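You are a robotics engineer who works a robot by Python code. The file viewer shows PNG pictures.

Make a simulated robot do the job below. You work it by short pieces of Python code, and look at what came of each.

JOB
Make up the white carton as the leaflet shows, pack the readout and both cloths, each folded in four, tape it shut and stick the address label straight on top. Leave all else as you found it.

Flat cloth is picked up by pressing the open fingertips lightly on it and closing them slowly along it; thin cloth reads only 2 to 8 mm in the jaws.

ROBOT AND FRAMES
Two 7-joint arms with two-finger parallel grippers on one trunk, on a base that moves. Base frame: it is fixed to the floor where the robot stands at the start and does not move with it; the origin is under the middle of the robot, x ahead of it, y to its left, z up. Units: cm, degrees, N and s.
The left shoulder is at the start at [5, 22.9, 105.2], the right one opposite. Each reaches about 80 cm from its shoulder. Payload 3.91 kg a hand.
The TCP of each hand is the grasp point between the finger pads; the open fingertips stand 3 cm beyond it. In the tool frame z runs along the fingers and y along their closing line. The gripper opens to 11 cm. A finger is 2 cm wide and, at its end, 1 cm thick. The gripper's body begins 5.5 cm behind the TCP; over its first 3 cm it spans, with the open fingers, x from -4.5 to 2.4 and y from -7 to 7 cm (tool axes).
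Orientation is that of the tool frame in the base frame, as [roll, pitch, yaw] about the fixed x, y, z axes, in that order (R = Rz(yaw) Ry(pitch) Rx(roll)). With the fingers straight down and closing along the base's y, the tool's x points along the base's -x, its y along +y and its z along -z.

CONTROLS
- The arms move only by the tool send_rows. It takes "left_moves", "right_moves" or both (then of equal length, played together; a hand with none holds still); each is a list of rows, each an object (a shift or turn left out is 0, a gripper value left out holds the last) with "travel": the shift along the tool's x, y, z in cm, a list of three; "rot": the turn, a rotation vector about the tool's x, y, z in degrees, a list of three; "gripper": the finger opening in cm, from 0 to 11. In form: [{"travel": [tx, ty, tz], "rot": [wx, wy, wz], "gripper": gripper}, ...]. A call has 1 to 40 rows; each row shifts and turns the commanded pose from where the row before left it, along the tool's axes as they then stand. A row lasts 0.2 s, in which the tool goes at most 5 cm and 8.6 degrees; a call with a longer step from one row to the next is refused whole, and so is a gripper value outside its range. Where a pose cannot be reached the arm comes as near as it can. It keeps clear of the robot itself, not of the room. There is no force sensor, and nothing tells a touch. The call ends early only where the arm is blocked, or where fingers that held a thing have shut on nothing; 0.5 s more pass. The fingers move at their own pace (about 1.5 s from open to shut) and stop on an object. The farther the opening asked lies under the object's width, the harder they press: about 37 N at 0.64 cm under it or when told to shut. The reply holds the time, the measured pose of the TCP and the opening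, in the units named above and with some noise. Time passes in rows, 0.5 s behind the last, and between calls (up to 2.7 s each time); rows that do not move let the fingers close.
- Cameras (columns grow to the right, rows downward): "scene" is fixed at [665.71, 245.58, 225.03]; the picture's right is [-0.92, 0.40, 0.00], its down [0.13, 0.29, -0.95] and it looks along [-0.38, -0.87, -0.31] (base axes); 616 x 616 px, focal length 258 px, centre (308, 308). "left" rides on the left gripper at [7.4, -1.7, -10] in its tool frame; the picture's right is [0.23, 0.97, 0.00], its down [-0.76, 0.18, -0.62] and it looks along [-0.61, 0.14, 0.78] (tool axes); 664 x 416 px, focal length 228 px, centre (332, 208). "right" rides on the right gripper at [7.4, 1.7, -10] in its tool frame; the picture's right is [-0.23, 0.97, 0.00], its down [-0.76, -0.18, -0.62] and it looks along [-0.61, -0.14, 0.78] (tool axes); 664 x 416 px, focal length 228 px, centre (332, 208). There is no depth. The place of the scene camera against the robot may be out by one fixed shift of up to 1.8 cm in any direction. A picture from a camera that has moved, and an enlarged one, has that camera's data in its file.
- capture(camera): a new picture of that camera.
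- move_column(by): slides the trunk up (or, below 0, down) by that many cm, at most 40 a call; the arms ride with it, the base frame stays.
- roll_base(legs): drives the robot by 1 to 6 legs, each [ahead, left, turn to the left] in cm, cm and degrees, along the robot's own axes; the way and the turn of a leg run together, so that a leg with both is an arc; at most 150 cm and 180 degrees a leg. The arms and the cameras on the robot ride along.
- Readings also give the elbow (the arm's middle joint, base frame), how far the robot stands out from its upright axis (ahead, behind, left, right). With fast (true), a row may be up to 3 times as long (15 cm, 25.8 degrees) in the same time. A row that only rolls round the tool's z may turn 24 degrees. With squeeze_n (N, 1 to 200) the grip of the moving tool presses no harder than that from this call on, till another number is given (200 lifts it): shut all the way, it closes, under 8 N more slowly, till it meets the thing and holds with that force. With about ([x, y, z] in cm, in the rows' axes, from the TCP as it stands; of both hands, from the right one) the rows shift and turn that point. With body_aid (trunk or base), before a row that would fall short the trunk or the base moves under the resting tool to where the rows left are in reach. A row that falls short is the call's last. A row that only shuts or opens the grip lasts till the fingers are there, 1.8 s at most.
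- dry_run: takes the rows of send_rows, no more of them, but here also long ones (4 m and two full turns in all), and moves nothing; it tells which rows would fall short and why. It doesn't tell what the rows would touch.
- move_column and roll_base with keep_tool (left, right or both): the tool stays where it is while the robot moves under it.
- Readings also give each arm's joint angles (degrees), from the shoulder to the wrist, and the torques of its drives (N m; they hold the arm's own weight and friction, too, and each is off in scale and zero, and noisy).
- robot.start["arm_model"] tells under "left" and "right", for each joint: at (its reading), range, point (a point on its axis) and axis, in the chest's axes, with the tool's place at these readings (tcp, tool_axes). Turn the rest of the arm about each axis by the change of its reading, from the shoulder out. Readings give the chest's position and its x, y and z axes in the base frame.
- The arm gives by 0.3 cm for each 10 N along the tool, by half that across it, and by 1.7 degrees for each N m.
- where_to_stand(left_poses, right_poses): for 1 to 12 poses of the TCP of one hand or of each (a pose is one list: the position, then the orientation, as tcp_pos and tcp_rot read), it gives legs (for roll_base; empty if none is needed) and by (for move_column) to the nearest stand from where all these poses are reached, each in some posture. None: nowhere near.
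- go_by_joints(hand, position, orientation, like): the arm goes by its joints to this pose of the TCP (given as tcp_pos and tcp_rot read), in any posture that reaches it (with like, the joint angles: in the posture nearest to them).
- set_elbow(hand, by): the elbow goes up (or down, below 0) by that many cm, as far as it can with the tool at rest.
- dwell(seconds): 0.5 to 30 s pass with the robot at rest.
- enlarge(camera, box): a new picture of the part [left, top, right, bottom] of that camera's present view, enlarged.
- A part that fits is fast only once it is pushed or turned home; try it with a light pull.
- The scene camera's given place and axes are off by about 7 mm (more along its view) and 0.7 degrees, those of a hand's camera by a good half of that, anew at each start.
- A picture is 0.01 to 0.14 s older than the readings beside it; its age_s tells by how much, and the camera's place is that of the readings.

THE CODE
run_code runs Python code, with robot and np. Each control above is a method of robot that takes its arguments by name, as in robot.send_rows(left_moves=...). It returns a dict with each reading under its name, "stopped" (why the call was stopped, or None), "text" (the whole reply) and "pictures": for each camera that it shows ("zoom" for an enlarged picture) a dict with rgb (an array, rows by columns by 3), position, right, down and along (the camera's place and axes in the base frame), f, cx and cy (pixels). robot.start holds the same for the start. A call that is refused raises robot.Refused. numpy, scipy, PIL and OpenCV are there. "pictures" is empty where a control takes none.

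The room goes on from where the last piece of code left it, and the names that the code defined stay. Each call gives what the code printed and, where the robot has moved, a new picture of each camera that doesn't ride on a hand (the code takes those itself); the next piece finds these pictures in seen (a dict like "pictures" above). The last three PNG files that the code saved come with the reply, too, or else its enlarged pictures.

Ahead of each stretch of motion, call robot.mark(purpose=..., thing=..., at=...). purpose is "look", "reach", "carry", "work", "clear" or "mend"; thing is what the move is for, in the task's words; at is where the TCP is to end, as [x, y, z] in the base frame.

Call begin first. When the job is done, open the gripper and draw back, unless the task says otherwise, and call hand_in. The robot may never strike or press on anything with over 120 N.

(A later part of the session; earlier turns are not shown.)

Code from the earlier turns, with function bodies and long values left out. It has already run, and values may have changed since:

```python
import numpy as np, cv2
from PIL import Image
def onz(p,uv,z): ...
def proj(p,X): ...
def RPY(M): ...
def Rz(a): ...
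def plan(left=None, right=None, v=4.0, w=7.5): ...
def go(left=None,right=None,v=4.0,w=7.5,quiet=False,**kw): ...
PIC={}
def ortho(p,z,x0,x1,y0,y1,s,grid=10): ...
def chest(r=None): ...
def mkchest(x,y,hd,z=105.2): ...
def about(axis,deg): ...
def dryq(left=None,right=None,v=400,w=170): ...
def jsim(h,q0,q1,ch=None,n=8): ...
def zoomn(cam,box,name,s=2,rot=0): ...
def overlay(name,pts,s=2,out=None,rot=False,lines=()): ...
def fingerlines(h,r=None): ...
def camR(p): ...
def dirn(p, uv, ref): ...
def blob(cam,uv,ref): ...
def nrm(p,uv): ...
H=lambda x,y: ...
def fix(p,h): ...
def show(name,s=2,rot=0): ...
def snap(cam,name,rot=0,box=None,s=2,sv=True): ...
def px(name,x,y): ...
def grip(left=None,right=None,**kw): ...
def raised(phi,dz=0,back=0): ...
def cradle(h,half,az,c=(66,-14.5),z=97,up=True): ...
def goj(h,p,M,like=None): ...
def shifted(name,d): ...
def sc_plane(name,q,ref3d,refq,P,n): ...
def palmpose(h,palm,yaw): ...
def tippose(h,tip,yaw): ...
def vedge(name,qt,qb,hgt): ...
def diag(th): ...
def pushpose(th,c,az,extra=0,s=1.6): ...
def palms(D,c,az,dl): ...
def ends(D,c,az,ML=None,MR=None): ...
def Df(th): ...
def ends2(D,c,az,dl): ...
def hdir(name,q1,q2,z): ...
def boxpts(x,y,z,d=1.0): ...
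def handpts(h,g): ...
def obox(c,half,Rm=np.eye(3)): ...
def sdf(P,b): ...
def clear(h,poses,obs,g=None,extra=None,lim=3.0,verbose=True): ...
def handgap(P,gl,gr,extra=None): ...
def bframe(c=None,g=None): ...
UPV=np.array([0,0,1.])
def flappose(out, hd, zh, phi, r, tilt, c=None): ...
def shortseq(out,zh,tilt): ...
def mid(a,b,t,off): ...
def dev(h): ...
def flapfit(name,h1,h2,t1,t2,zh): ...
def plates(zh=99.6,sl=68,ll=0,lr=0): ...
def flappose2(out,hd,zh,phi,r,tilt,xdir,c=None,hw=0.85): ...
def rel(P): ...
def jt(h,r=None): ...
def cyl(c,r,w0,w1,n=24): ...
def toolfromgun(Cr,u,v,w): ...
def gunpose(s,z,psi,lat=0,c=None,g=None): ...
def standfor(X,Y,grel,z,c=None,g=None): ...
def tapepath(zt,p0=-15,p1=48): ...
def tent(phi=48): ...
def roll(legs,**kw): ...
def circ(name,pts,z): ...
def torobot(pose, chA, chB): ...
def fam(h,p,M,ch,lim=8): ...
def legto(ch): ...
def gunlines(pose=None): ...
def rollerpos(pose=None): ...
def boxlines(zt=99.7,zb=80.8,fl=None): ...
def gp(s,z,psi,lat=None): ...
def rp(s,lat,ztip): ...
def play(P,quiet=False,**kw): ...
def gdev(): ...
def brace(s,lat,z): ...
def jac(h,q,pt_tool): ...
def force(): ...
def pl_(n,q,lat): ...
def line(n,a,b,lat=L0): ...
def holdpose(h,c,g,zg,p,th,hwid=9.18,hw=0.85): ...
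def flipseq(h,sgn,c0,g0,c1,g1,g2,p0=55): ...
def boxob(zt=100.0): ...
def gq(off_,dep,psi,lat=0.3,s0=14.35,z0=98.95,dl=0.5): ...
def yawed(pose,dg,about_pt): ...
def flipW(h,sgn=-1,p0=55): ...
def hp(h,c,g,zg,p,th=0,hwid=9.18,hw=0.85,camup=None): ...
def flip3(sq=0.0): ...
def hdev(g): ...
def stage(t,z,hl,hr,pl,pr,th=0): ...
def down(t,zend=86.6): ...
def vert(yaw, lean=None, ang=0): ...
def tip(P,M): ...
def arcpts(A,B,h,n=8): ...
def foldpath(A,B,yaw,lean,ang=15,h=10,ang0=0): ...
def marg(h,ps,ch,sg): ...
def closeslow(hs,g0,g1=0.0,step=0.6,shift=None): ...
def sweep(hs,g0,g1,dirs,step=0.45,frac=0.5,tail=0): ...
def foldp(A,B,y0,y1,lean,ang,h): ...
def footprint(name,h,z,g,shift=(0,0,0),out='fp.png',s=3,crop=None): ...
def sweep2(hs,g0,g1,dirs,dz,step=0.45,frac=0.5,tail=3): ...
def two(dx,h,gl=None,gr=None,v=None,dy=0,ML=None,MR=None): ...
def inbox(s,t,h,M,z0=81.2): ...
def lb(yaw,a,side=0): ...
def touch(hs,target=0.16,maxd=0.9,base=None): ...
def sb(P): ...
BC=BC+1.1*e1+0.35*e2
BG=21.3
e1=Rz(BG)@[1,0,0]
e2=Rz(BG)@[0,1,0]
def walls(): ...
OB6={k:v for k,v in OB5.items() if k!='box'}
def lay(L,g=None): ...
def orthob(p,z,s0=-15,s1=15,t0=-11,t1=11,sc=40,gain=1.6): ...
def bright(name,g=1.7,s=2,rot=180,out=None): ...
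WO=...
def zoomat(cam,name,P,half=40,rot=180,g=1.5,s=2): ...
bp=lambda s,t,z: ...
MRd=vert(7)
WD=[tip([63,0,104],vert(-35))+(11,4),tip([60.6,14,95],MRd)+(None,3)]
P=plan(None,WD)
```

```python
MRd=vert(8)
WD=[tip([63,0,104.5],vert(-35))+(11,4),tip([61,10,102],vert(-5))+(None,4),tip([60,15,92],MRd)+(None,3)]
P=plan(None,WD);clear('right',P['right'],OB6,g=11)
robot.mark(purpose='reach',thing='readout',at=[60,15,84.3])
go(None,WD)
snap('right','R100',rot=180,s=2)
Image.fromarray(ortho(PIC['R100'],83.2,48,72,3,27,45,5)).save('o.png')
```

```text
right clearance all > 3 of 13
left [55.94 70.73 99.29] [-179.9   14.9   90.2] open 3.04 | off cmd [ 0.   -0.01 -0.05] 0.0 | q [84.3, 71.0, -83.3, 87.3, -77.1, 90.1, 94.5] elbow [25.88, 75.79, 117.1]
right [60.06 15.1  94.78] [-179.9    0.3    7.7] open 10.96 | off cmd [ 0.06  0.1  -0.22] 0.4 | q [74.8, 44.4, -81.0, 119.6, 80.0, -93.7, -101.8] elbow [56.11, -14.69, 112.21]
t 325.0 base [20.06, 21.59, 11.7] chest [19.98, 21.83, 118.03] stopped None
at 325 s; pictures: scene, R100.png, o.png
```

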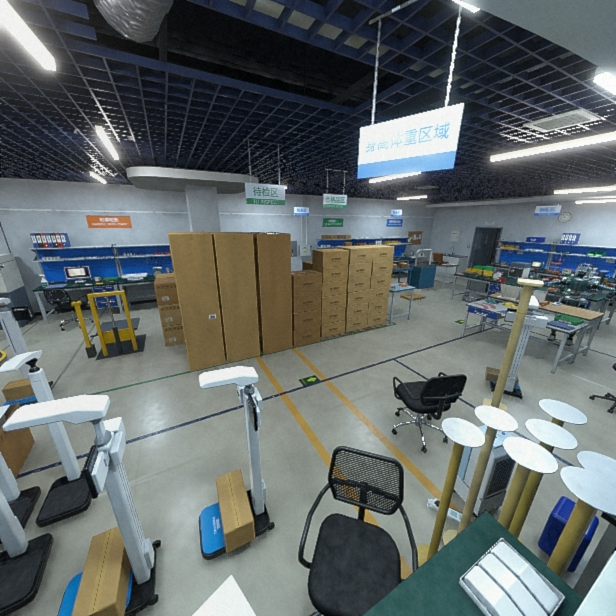

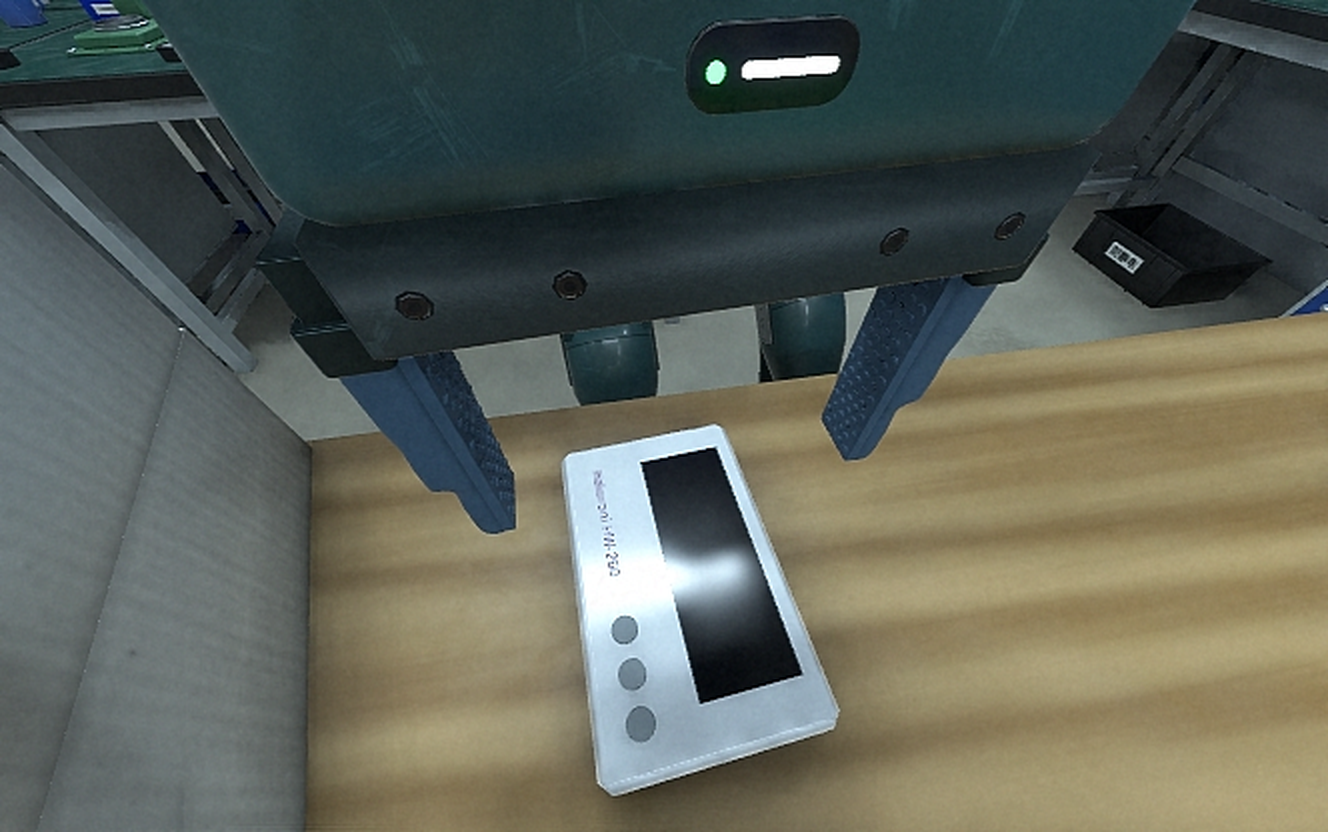

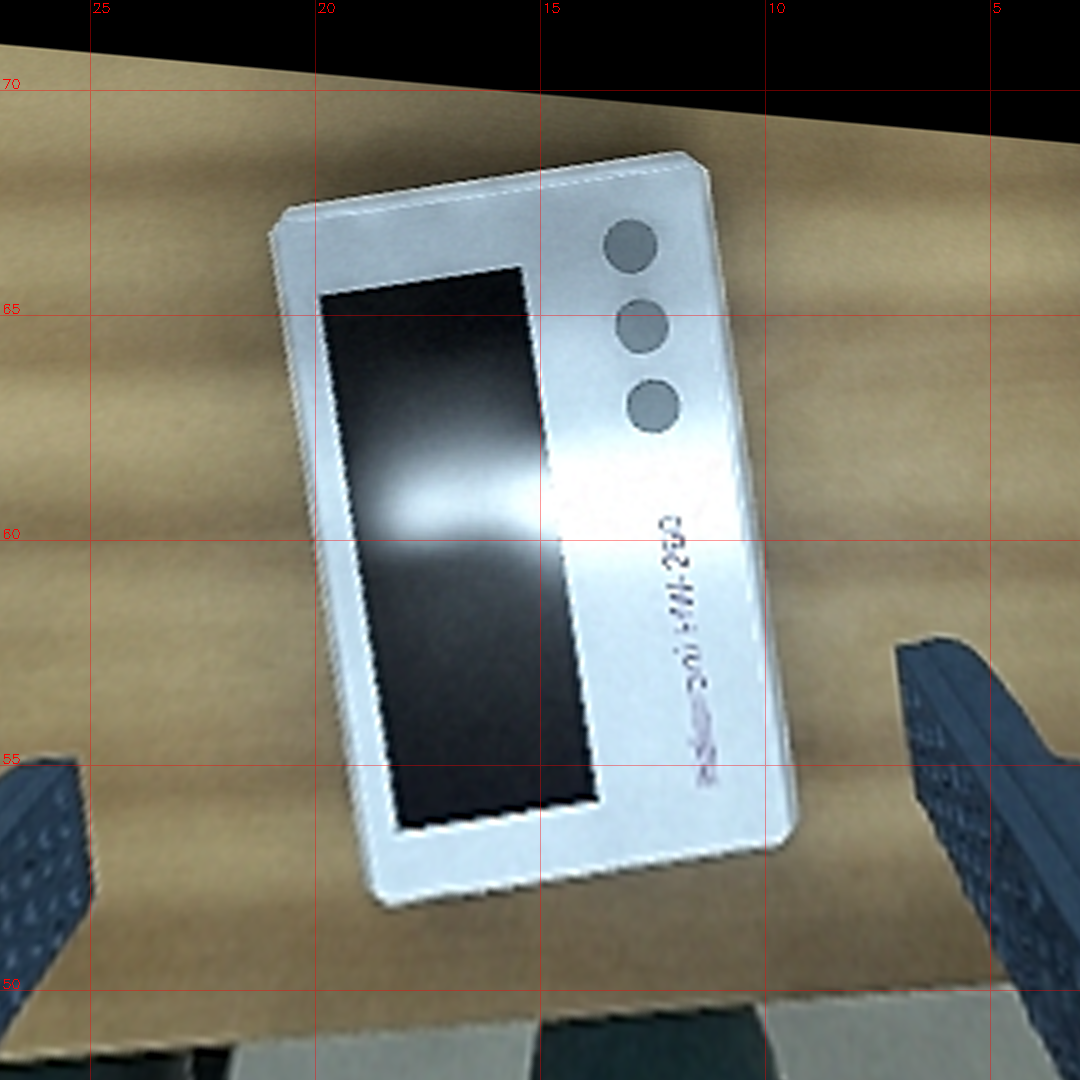

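```python
go(right=[tip([60.2,14.75,84.6],MRd)+(None,2.5)])
snap('right','R101',rot=180,s=2)
Image.fromarray(ortho(PIC['R101'],83.2,48,72,3,27,45,5)).save('o.png')
```

```text
left [55.94 70.74 99.28] [-179.9   14.9   90.2] open 3.04 | off cmd [ 0.    0.   -0.06] 0.0 | q [84.3, 71.0, -83.2, 87.3, -77.1, 90.1, 94.5] elbow [25.88, 75.79, 117.1]
right [60.23 14.9  87.4 ] [-179.9    0.2    7.6] open 10.96 | off cmd [ 0.03  0.15 -0.2 ] 0.5 | q [67.1, 43.9, -86.0, 115.7, 70.3, -86.4, -103.9] elbow [55.19, -14.6, 109.0]
t 326.0 base [20.06, 21.59, 11.7] chest [19.98, 21.84, 118.03] stopped None
at 326 s; pictures: scene, R101.png, o.png
```

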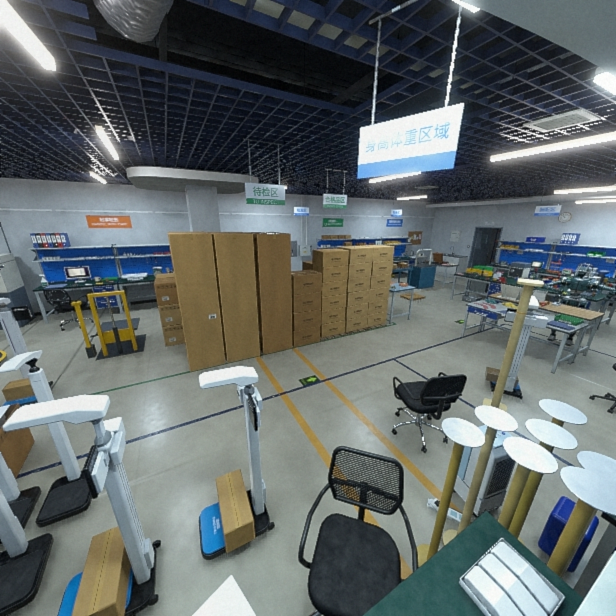

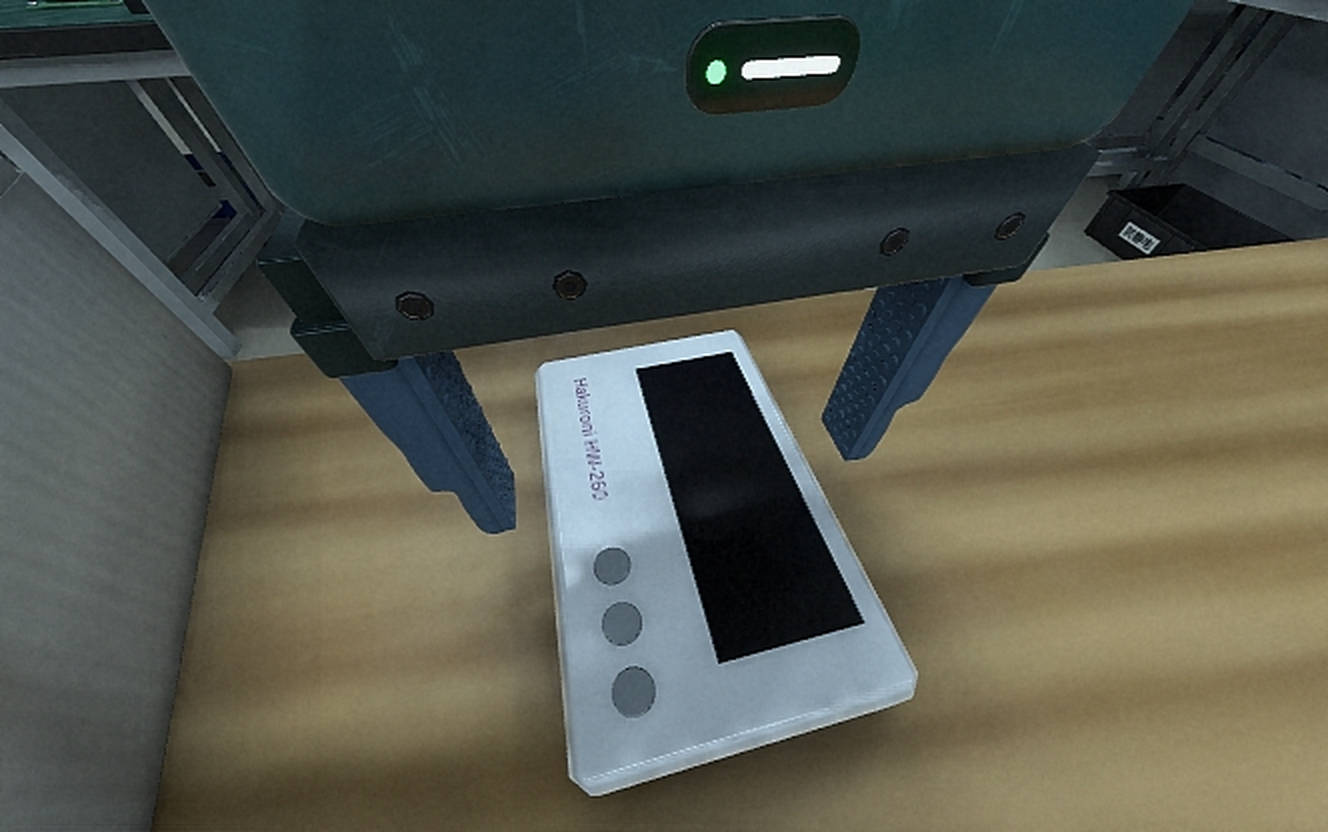

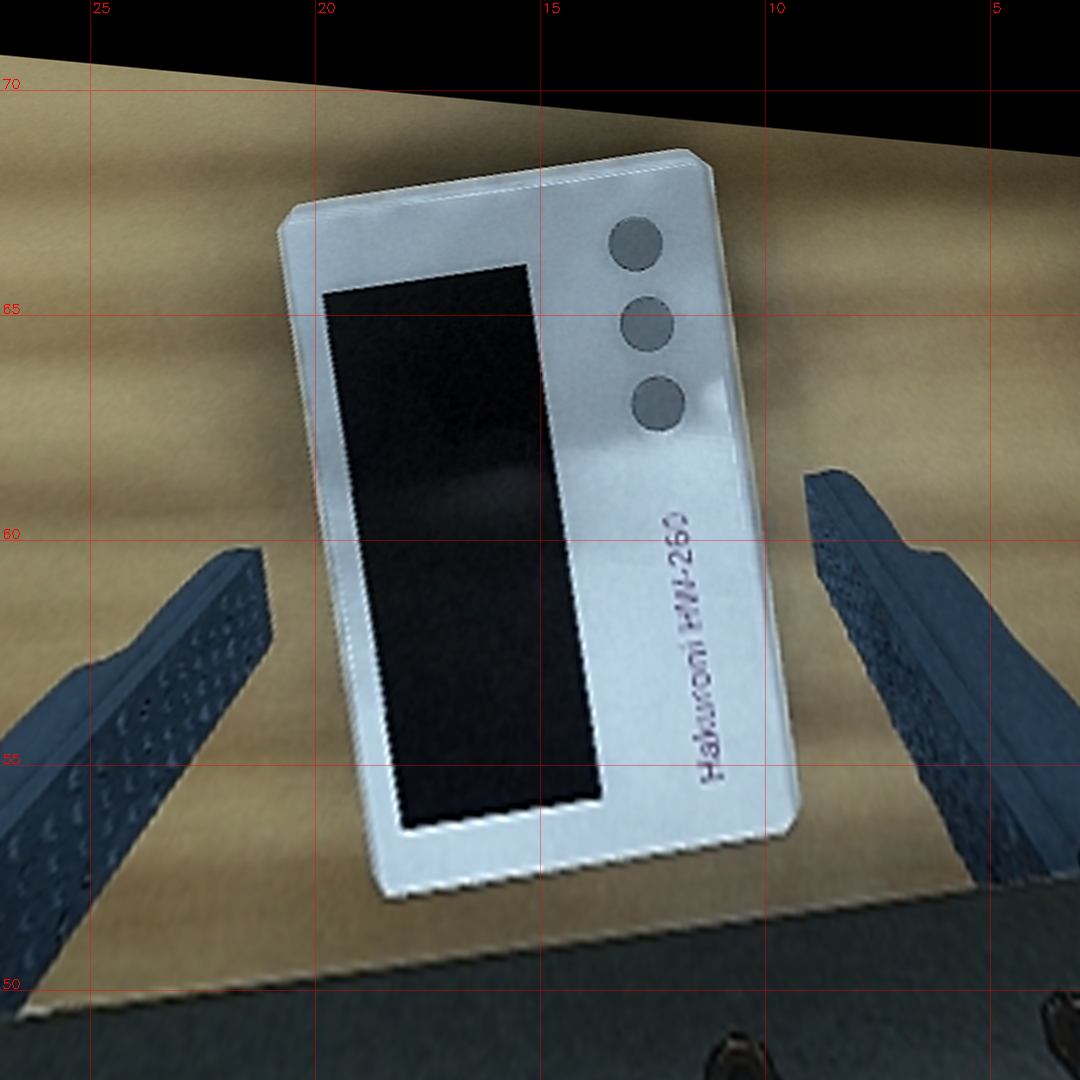

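```python
go(right=[tip([60.3,14.75,81.45],MRd)+(None,1.3)])
if abs(dev('right')[2]+0.2)<0.2:
    grip(right=9.2)
snap('right','R102',rot=180,s=2)
```

```text
left [55.94 70.73 99.29] [-179.9   14.9   90.2] open 3.04 | off cmd [ 0.   -0.01 -0.05] 0.0 | q [84.3, 71.0, -83.2, 87.3, -77.1, 90.1, 94.5] elbow [25.88, 75.79, 117.1]
right [60.28 14.85 84.2 ] [-179.9    0.2    7.6] open 10.96 | off cmd [-0.02  0.1  -0.25] 0.5 | q [64.0, 43.2, -87.9, 113.0, 66.6, -83.0, -104.8] elbow [54.78, -14.41, 107.6]
t 327.0 base [20.06, 21.59, 11.7] chest [19.98, 21.84, 118.03] stopped None
left [55.93 70.73 99.28] [-179.9   14.9   90.2] open 3.04 | off cmd [-0.01 -0.01 -0.06] 0.0 | q [84.3, 71.0, -83.2, 87.3, -77.1, 90.2, 94.5] elbow [25.88, 75.79, 117.1]
right [60.28 14.87 84.22] [-179.8    0.1    8.1] open 9.97 | off cmd [-0.02  0.12 -0.23] 0.2 | q [64.1, 43.2, -87.9, 113.0, 66.6, -83.0, -105.3] elbow [54.78, -14.41, 107.6]
t 327.6 base [20.06, 21.59, 11.7] chest [19.98, 21.84, 118.03] stopped None
at 328 s; pictures: scene, R102.png
```

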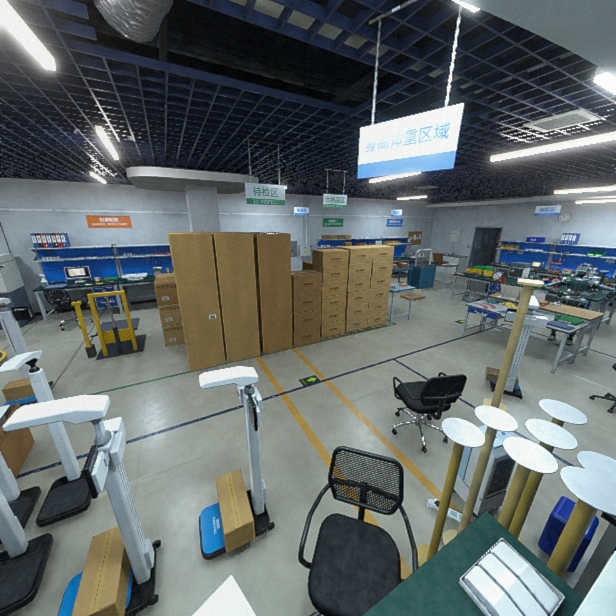

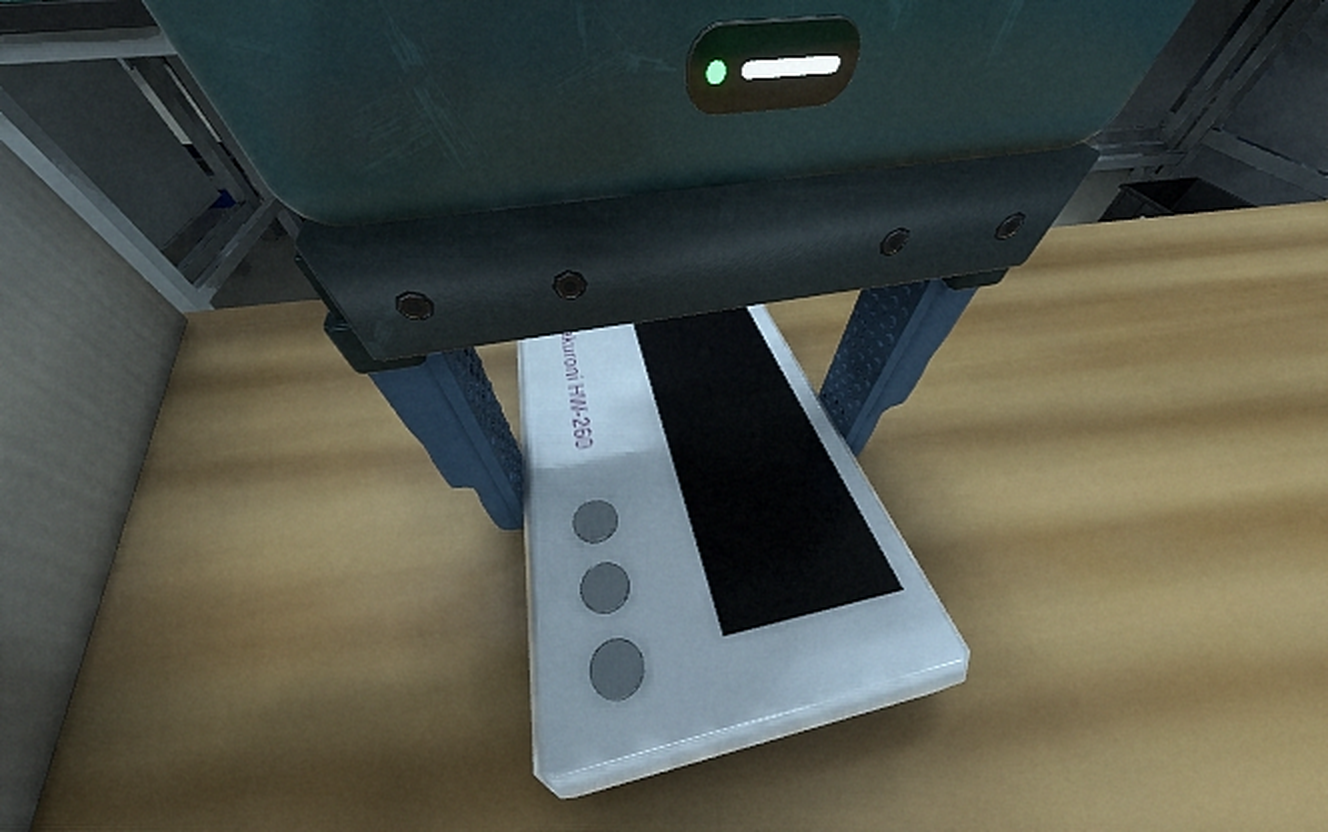

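```python
MRb=vert(BG)
WR_=[tip([60.3,14.75,86],MRd)+(None,1.5),tip([61,13.5,101],vert(10))+(None,3.5),tip([62.5,7,104],vert(14))+(None,3.5),inbox(0.5,0,22.8,MRb)+(None,3)]
RO={'readout':boxpts((-8,8),(-5,5),(0.8,3.8))}
dryq(None,WR_+[inbox(0.5,0,1,MRb)+(None,)]);P=plan(None,WR_+[inbox(0.5,0,1.5,MRb)+(None,)]);OB7={k:v for k,v in OB6.items() if k not in('readout',)}
clear('right',P['right'][3:],OB7,g=10,extra=RO)
robot.mark(purpose='carry',thing='readout',at=list(inbox(0.5,0,1.5,MRb)[0].round(1)))
go(None,WR_)
snap('right','R103',rot=180,s=2)
```

```text
DRY: every row is in reach
right clearance {('readout', 'gun'): (2.5, 0), ('finger', 'wl'): (2.2, 21), ('finger', 'wr'): (2.2, 21), ('body', 'wl'): (1.9, 19), ('body', 'wr'): (1.9, 21), ('cam', 'far'): (1.9, 20), ('finger', 'table'): (1.9, 21), ('readout', 'table'): (1.1, 21)} of 22
left [55.95 70.73 99.28] [-179.9   14.9   90.2] open 3.04 | off cmd [ 0.01 -0.01 -0.06] 0.0 | q [84.3, 71.0, -83.2, 87.3, -77.1, 90.2, 94.6] elbow [25.88, 75.79, 117.1]
right [ 65.86 -11.83 106.75] [-179.8   -0.1   21.3] open 9.97 | off cmd [-0.02 -0.02 -0.25] 0.2 | q [83.0, 82.5, -67.9, 108.1, 94.1, -104.5, -163.3] elbow [41.69, -28.09, 117.99]
t 332.1 base [20.06, 21.59, 11.7] chest [20.0, 21.83, 117.99] stopped None
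at 332 s; pictures: scene, R103.png
```

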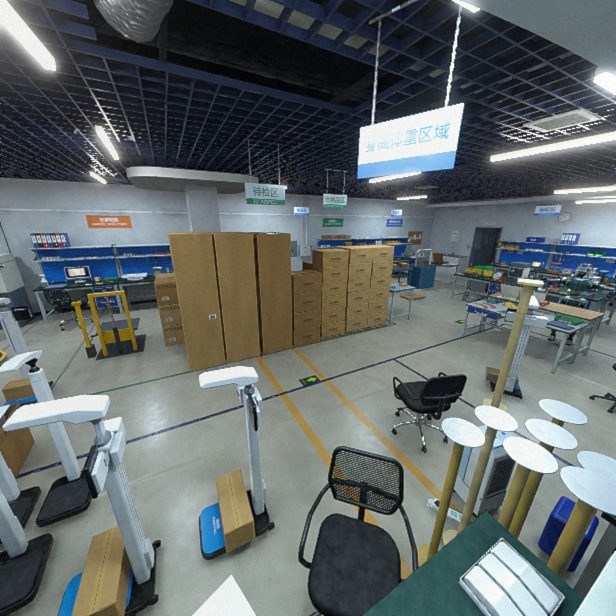

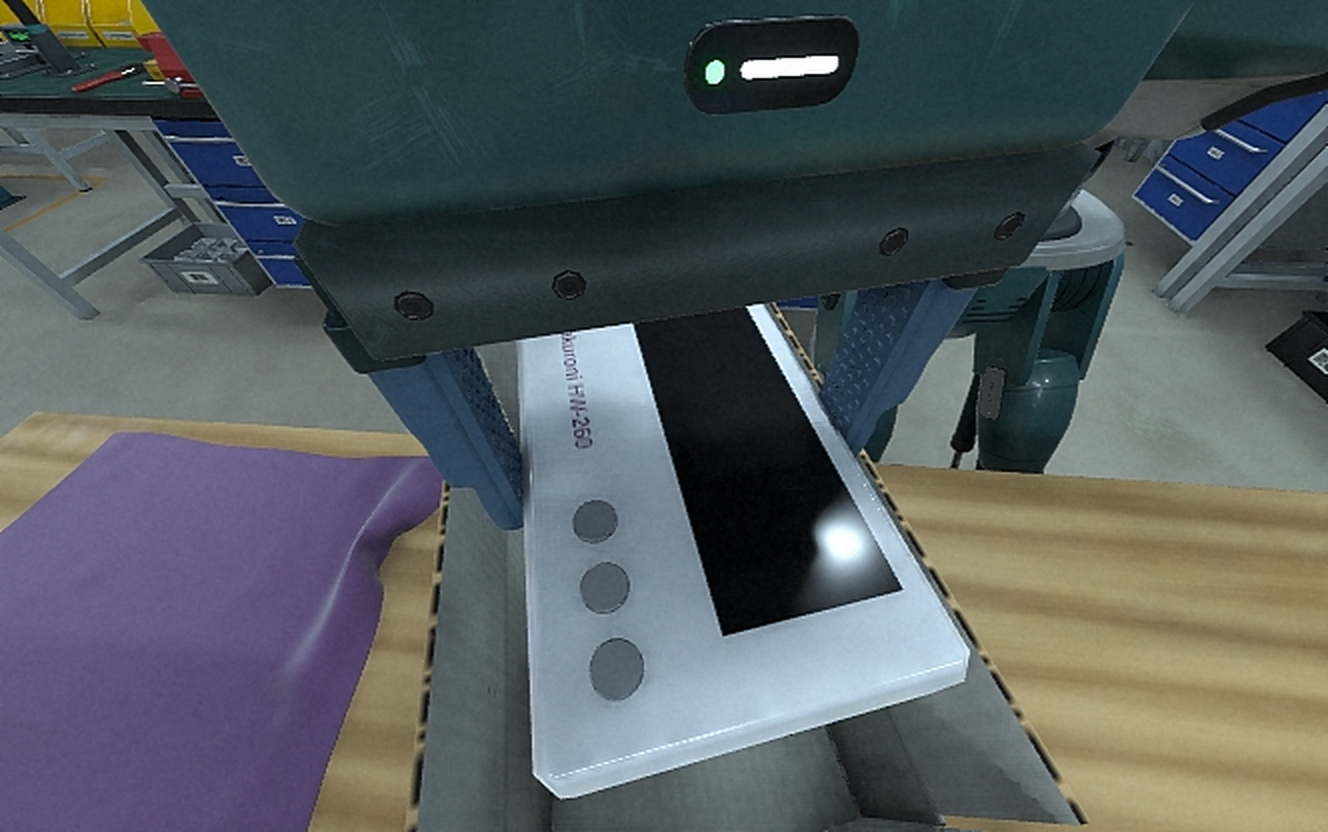

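```python
for xy in[(445,490),(412,825),(865,455),(1080,822)]: print(xy,sb(onz(*px('R103',*xy),99.6)))
Image.fromarray(ortho(PIC['R103'],80.8,45,90,-80,-15,18,5)).save('o.png')
dryq(None,[inbox(0.5,0,1,MRb)+(None,)])
```

```text
(445, 490) [-3.11 -9.47 99.6 ]
(412, 825) [ 7.91 -9.68 99.6 ]
(865, 455) [-0.71  9.13 99.6 ]
(1080, 822) [12.16  8.95 99.6 ]
DRY: every row is in reach
at 332 s; pictures: scene, o.png
```

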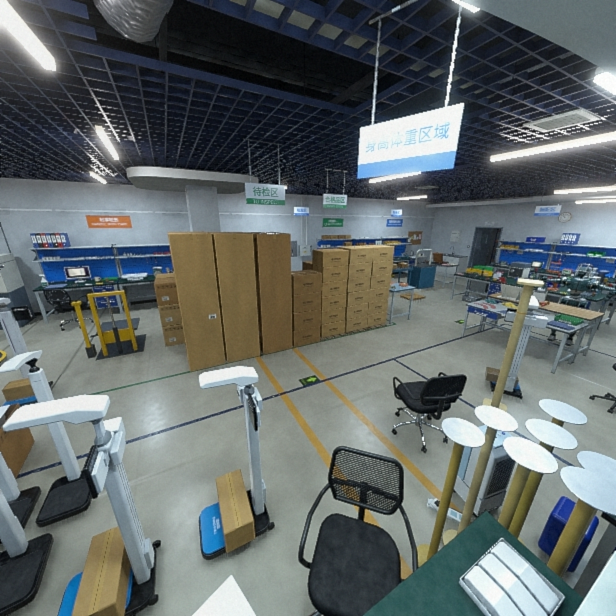

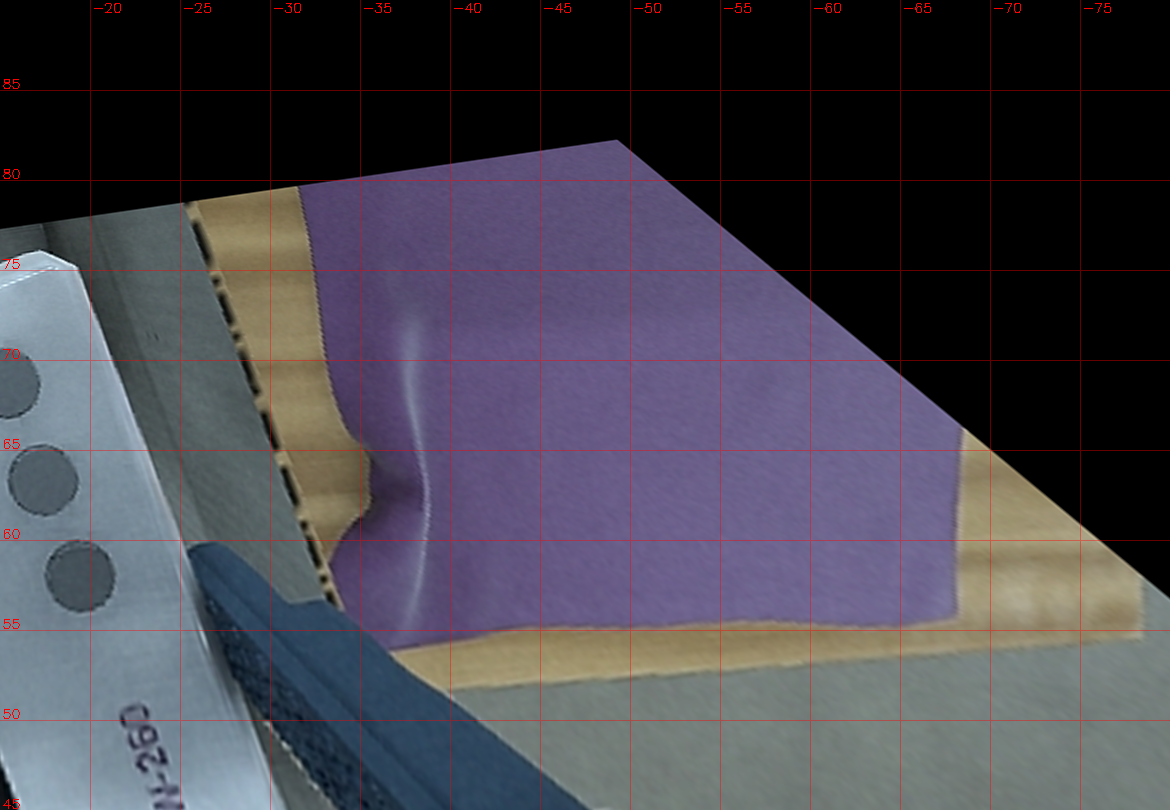

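```python
MRb=vert(BG-0.7)
go(None,[inbox(0.3,-0.45,17,MRb)+(None,3),inbox(0.3,-0.45,4,MRb)+(None,2.6),inbox(0.3,-0.45,2.2,MRb)+(None,0.7)])
print(dev('right'));snap('right','R104',rot=180,s=2,sv=False);bright('R104',1.5)
```

```text
left [55.94 70.74 99.28] [-179.9   14.9   90.2] open 3.04 | off cmd [ 0.    0.   -0.06] 0.0 | q [84.3, 71.0, -83.2, 87.3, -77.1, 90.2, 94.6] elbow [25.88, 75.79, 117.1]
right [ 65.82 -12.21  86.19] [-179.9    0.    20.6] open 9.97 | off cmd [-0.04  0.1  -0.21] 0.1 | q [60.2, 80.6, -80.5, 104.6, 80.2, -71.9, -163.5] elbow [42.0, -27.8, 114.78]
t 334.4 base [20.06, 21.59, 11.7] chest [19.98, 21.84, 118.0] stopped None
[-0.04  0.1  -0.21]
at 334 s; pictures: scene, R104.png
```

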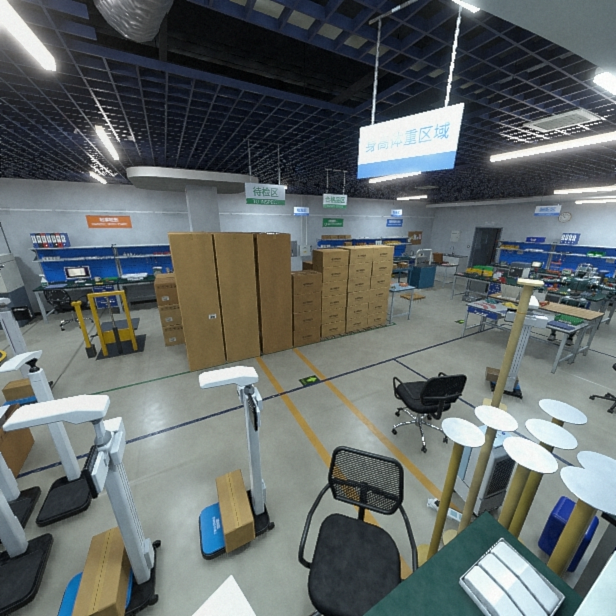

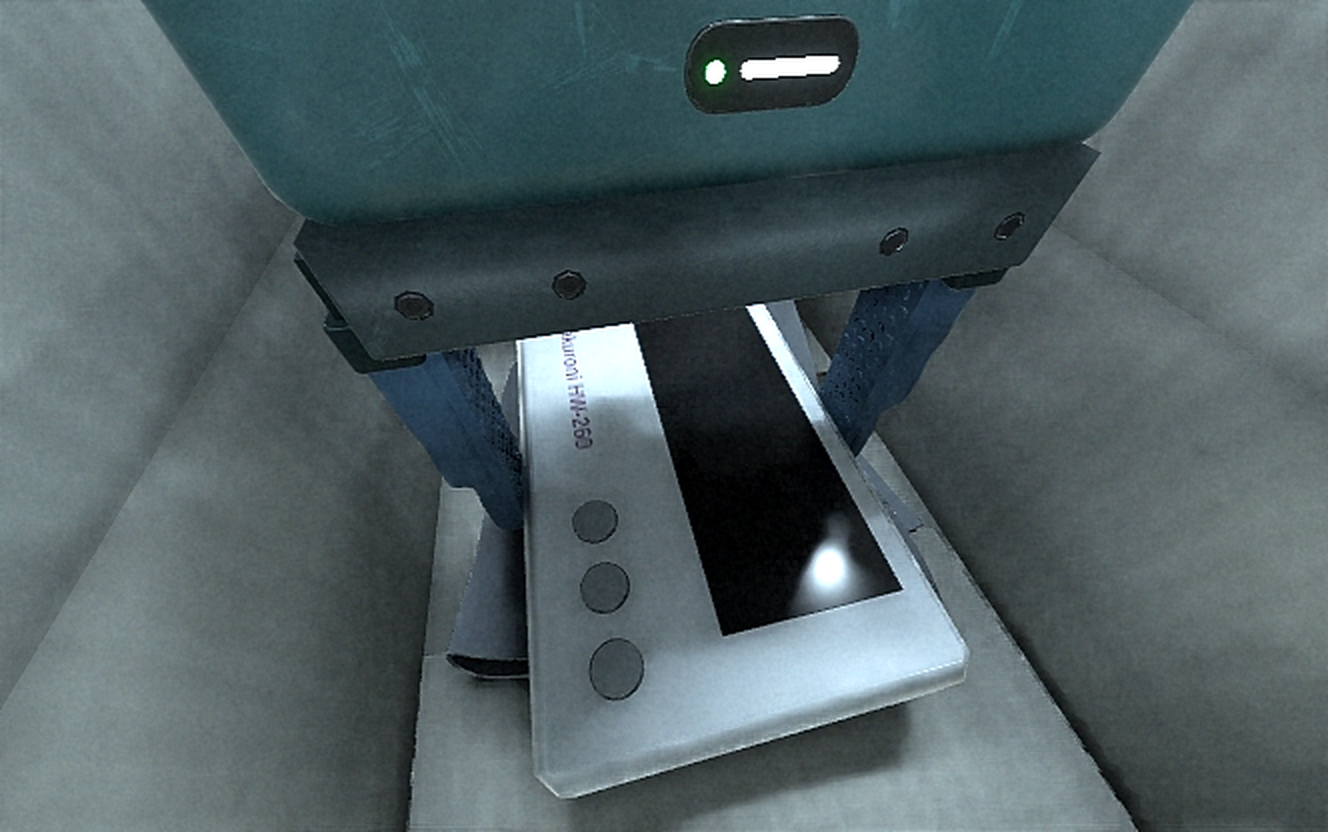

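```python
for h in(1.4,1.0,0.7,0.4):
    go(None,[inbox(0.3,-0.45,h,MRb)+(None,0.4)],quiet=True);d=dev('right');print(h,d)
    if d[2]>-0.1: break
snap('right','R105',rot=180,s=2,sv=False);bright('R105',1.5)
```

```text
1.4 [0.01 0.2  0.1 ]
at 335 s; pictures: scene, R105.png
```

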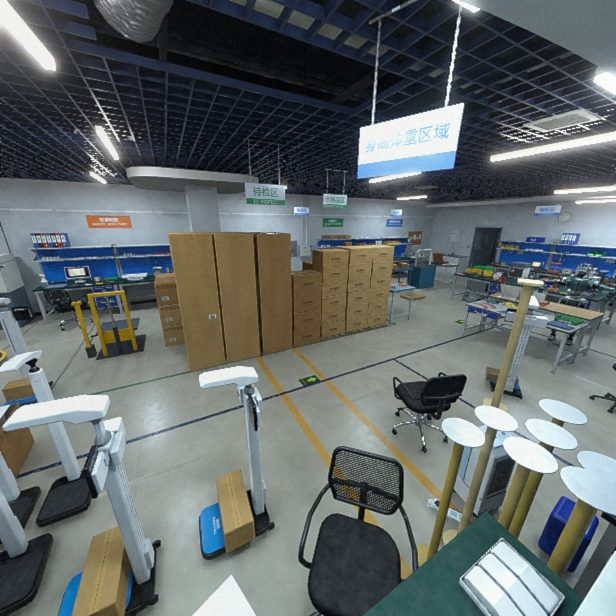

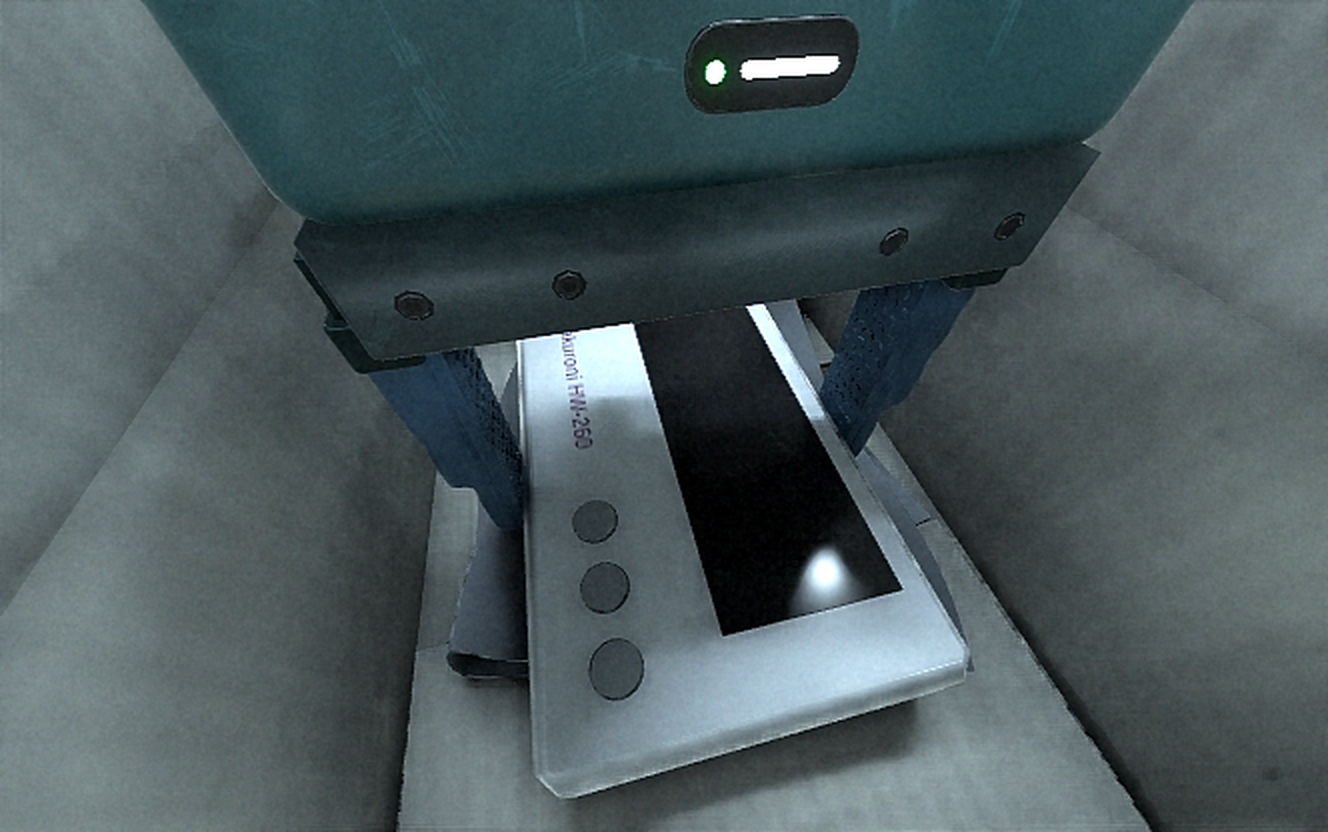

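```python
snap('right','Za',rot=180,box=[664-290,416-370,664-200,416-310],s=2,sv=False);bright('Za',2.6)
```

```text
at 335 s; pictures: Za.png
```

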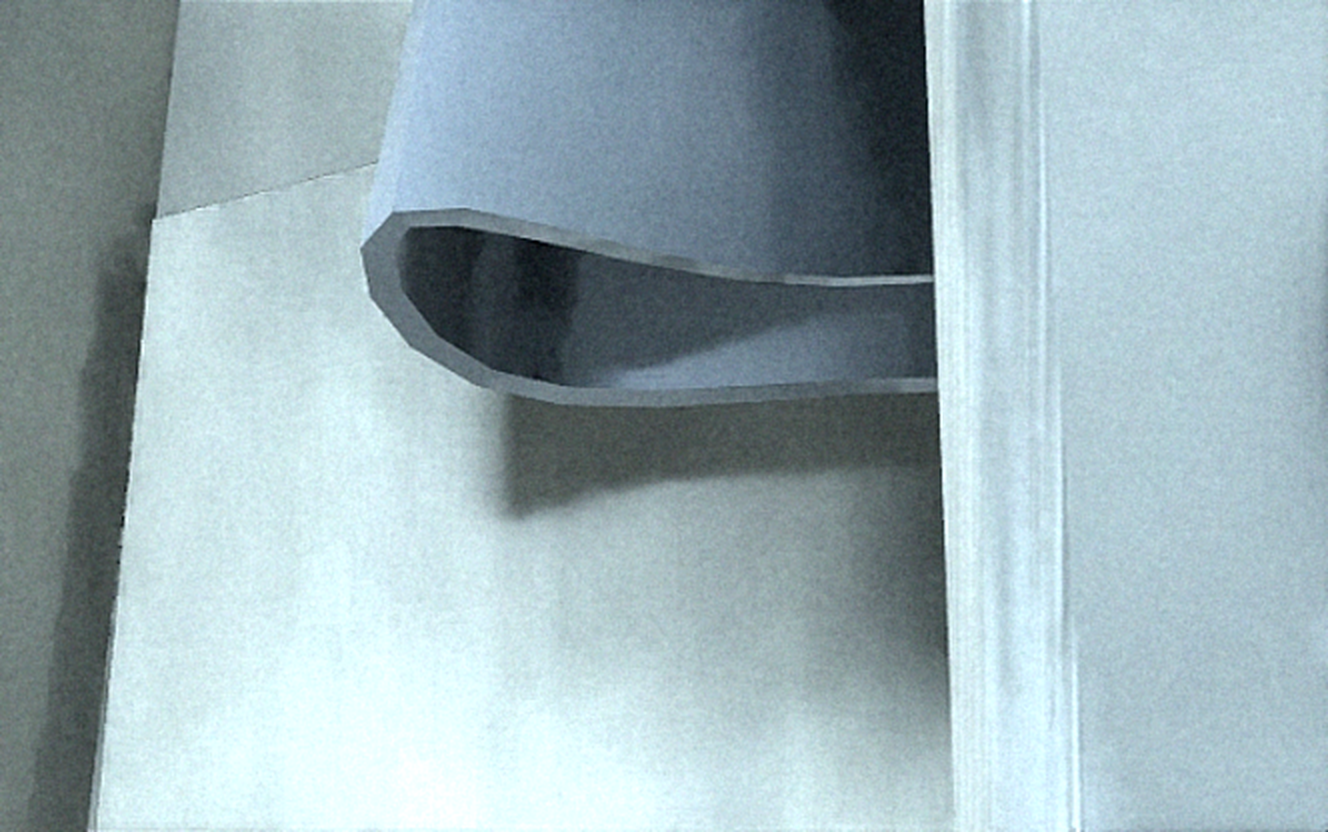

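```python
def lbL(yaw,a,side=0):
    # camera side toward yaw; top leans by a toward yaw+90, and by side away from the camera
    M=vert(yaw,yaw+90,a)
    if side: M=about(np.cross(UPV,Rz(yaw+180)@[1,0,0]),side)@M
    return M
PLp=[tip([68.5,-36,80.3],vert(90)),tip([73,-39,98],vert(90)),tip([55,-39,82],vert(90)),tip([62.5,-53.5,80.3],vert(0)),tip([62.5,-53.5,102],vert(0)),tip([66,-30,120],lbL(70,25)),inbox(6,-1,39,lbL(BG+90,30)),inbox(7,-1,21,lbL(BG+90,15)),inbox(-9,-1,5.5,lbL(BG+90,-20,6))]
PRp=[tip([68.5,-66,80.3],vert(-90)),tip([73,-69,98],vert(-90)),tip([55,-69,82],vert(-90))]
import time;t0=time.time();res=[]
for y in(-32,-38,-44,-50):
  for hd in(-15,-5,5):
    for z in(118,122):
      ch=mkchest(26,y,hd,z);res.append((round(marg('left',PLp,ch,1),1),round(marg('right',PRp,ch,-1),1),y,hd,z))
for r in sorted(res,key=lambda r:-min(r[:2]))[:12]: print(r)
print(time.time()-t0)
```

```text
(np.float64(15.2), np.float64(14.4), -44, -5, 118)
(np.float64(12.3), np.float64(18.9), -44, -5, 122)
(np.float64(11.5), np.float64(14.9), -50, -5, 118)
(np.float64(10.8), np.float64(22.3), -44, -15, 118)
(np.float64(10.8), np.float64(19.4), -50, -5, 122)
(np.float64(10.7), np.float64(12.2), -44, 5, 122)
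(np.float64(10.5), np.float64(12.3), -50, 5, 122)
(np.float64(9.6), np.float64(27.1), -50, -15, 122)
(np.float64(8.8), np.float64(26.6), -44, -15, 122)
(np.float64(8.6), np.float64(24.2), -38, -15, 118)
(np.float64(7.6), np.float64(28.4), -38, -15, 122)
(np.float64(7.6), np.float64(16.4), -38, -5, 118)
0.10479545593261719
at 335 s; pictures: none, as the robot has not moved
```

```python
CH3=mkchest(26,-44,-5,118);c0=chest();c0=(np.array([c0[0][0],c0[0][1],118]),c0[1])
TL=torobot(tip([68.5,-36,103],vert(90)),c0,CH3);TR=torobot(tip([68.5,-66,103],vert(-90)),c0,CH3);print(TL[0],TR[0],RPY(TL[1]),RPY(TR[1]))
WRo=[inbox(0.3,-0.45,1.65,MRb)+(11,0.1),inbox(0.3,-0.45,6,MRb)+(None,2),inbox(0.3,-0.45,22,MRb)+(None,4)]
dryq([None,None,None,TL+(5.8,)],WRo+[TR+(5.8,)])
```

```text
[ 58.27  41.89 106.01] [ 67.    13.19 106.03] [179.98   0.04 106.92] [-179.98   -0.04  -73.08]
DRY: every row is in reach
at 335 s; pictures: scene
```

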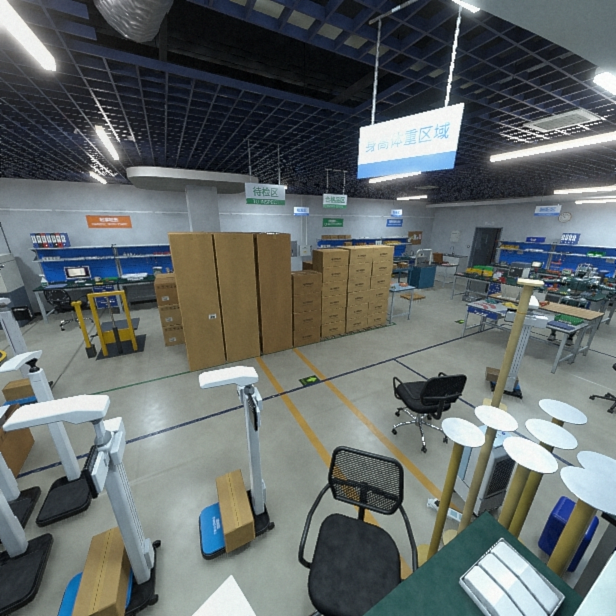

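```python
robot.mark(purpose='clear',thing='readout',at=list(WRo[-1][0].round(1)))
go(None,WRo)
snap('right','R106',rot=180,s=2,sv=False);bright('R106',1.3);Image.fromarray(orthob(PIC['R106'],82)).save('o.png')
```

```text
left [55.94 70.73 99.26] [-179.9   14.9   90.2] open 3.04 | off cmd [ 0.   -0.01 -0.08] 0.0 | q [82.8, 71.0, -81.8, 87.2, -77.6, 90.2, 94.5] elbow [25.88, 75.79, 117.1]
right [ 65.81 -12.23 105.96] [-179.9   -0.1   20.4] open 10.96 | off cmd [-0.05  0.08 -0.24] 0.2 | q [79.5, 83.3, -66.2, 108.4, 93.2, -103.0, -163.3] elbow [41.29, -28.31, 118.1]
t 338.1 base [20.06, 21.59, 11.7] chest [19.99, 21.84, 118.28] stopped None
at 338 s; pictures: scene, R106.png, o.png
```

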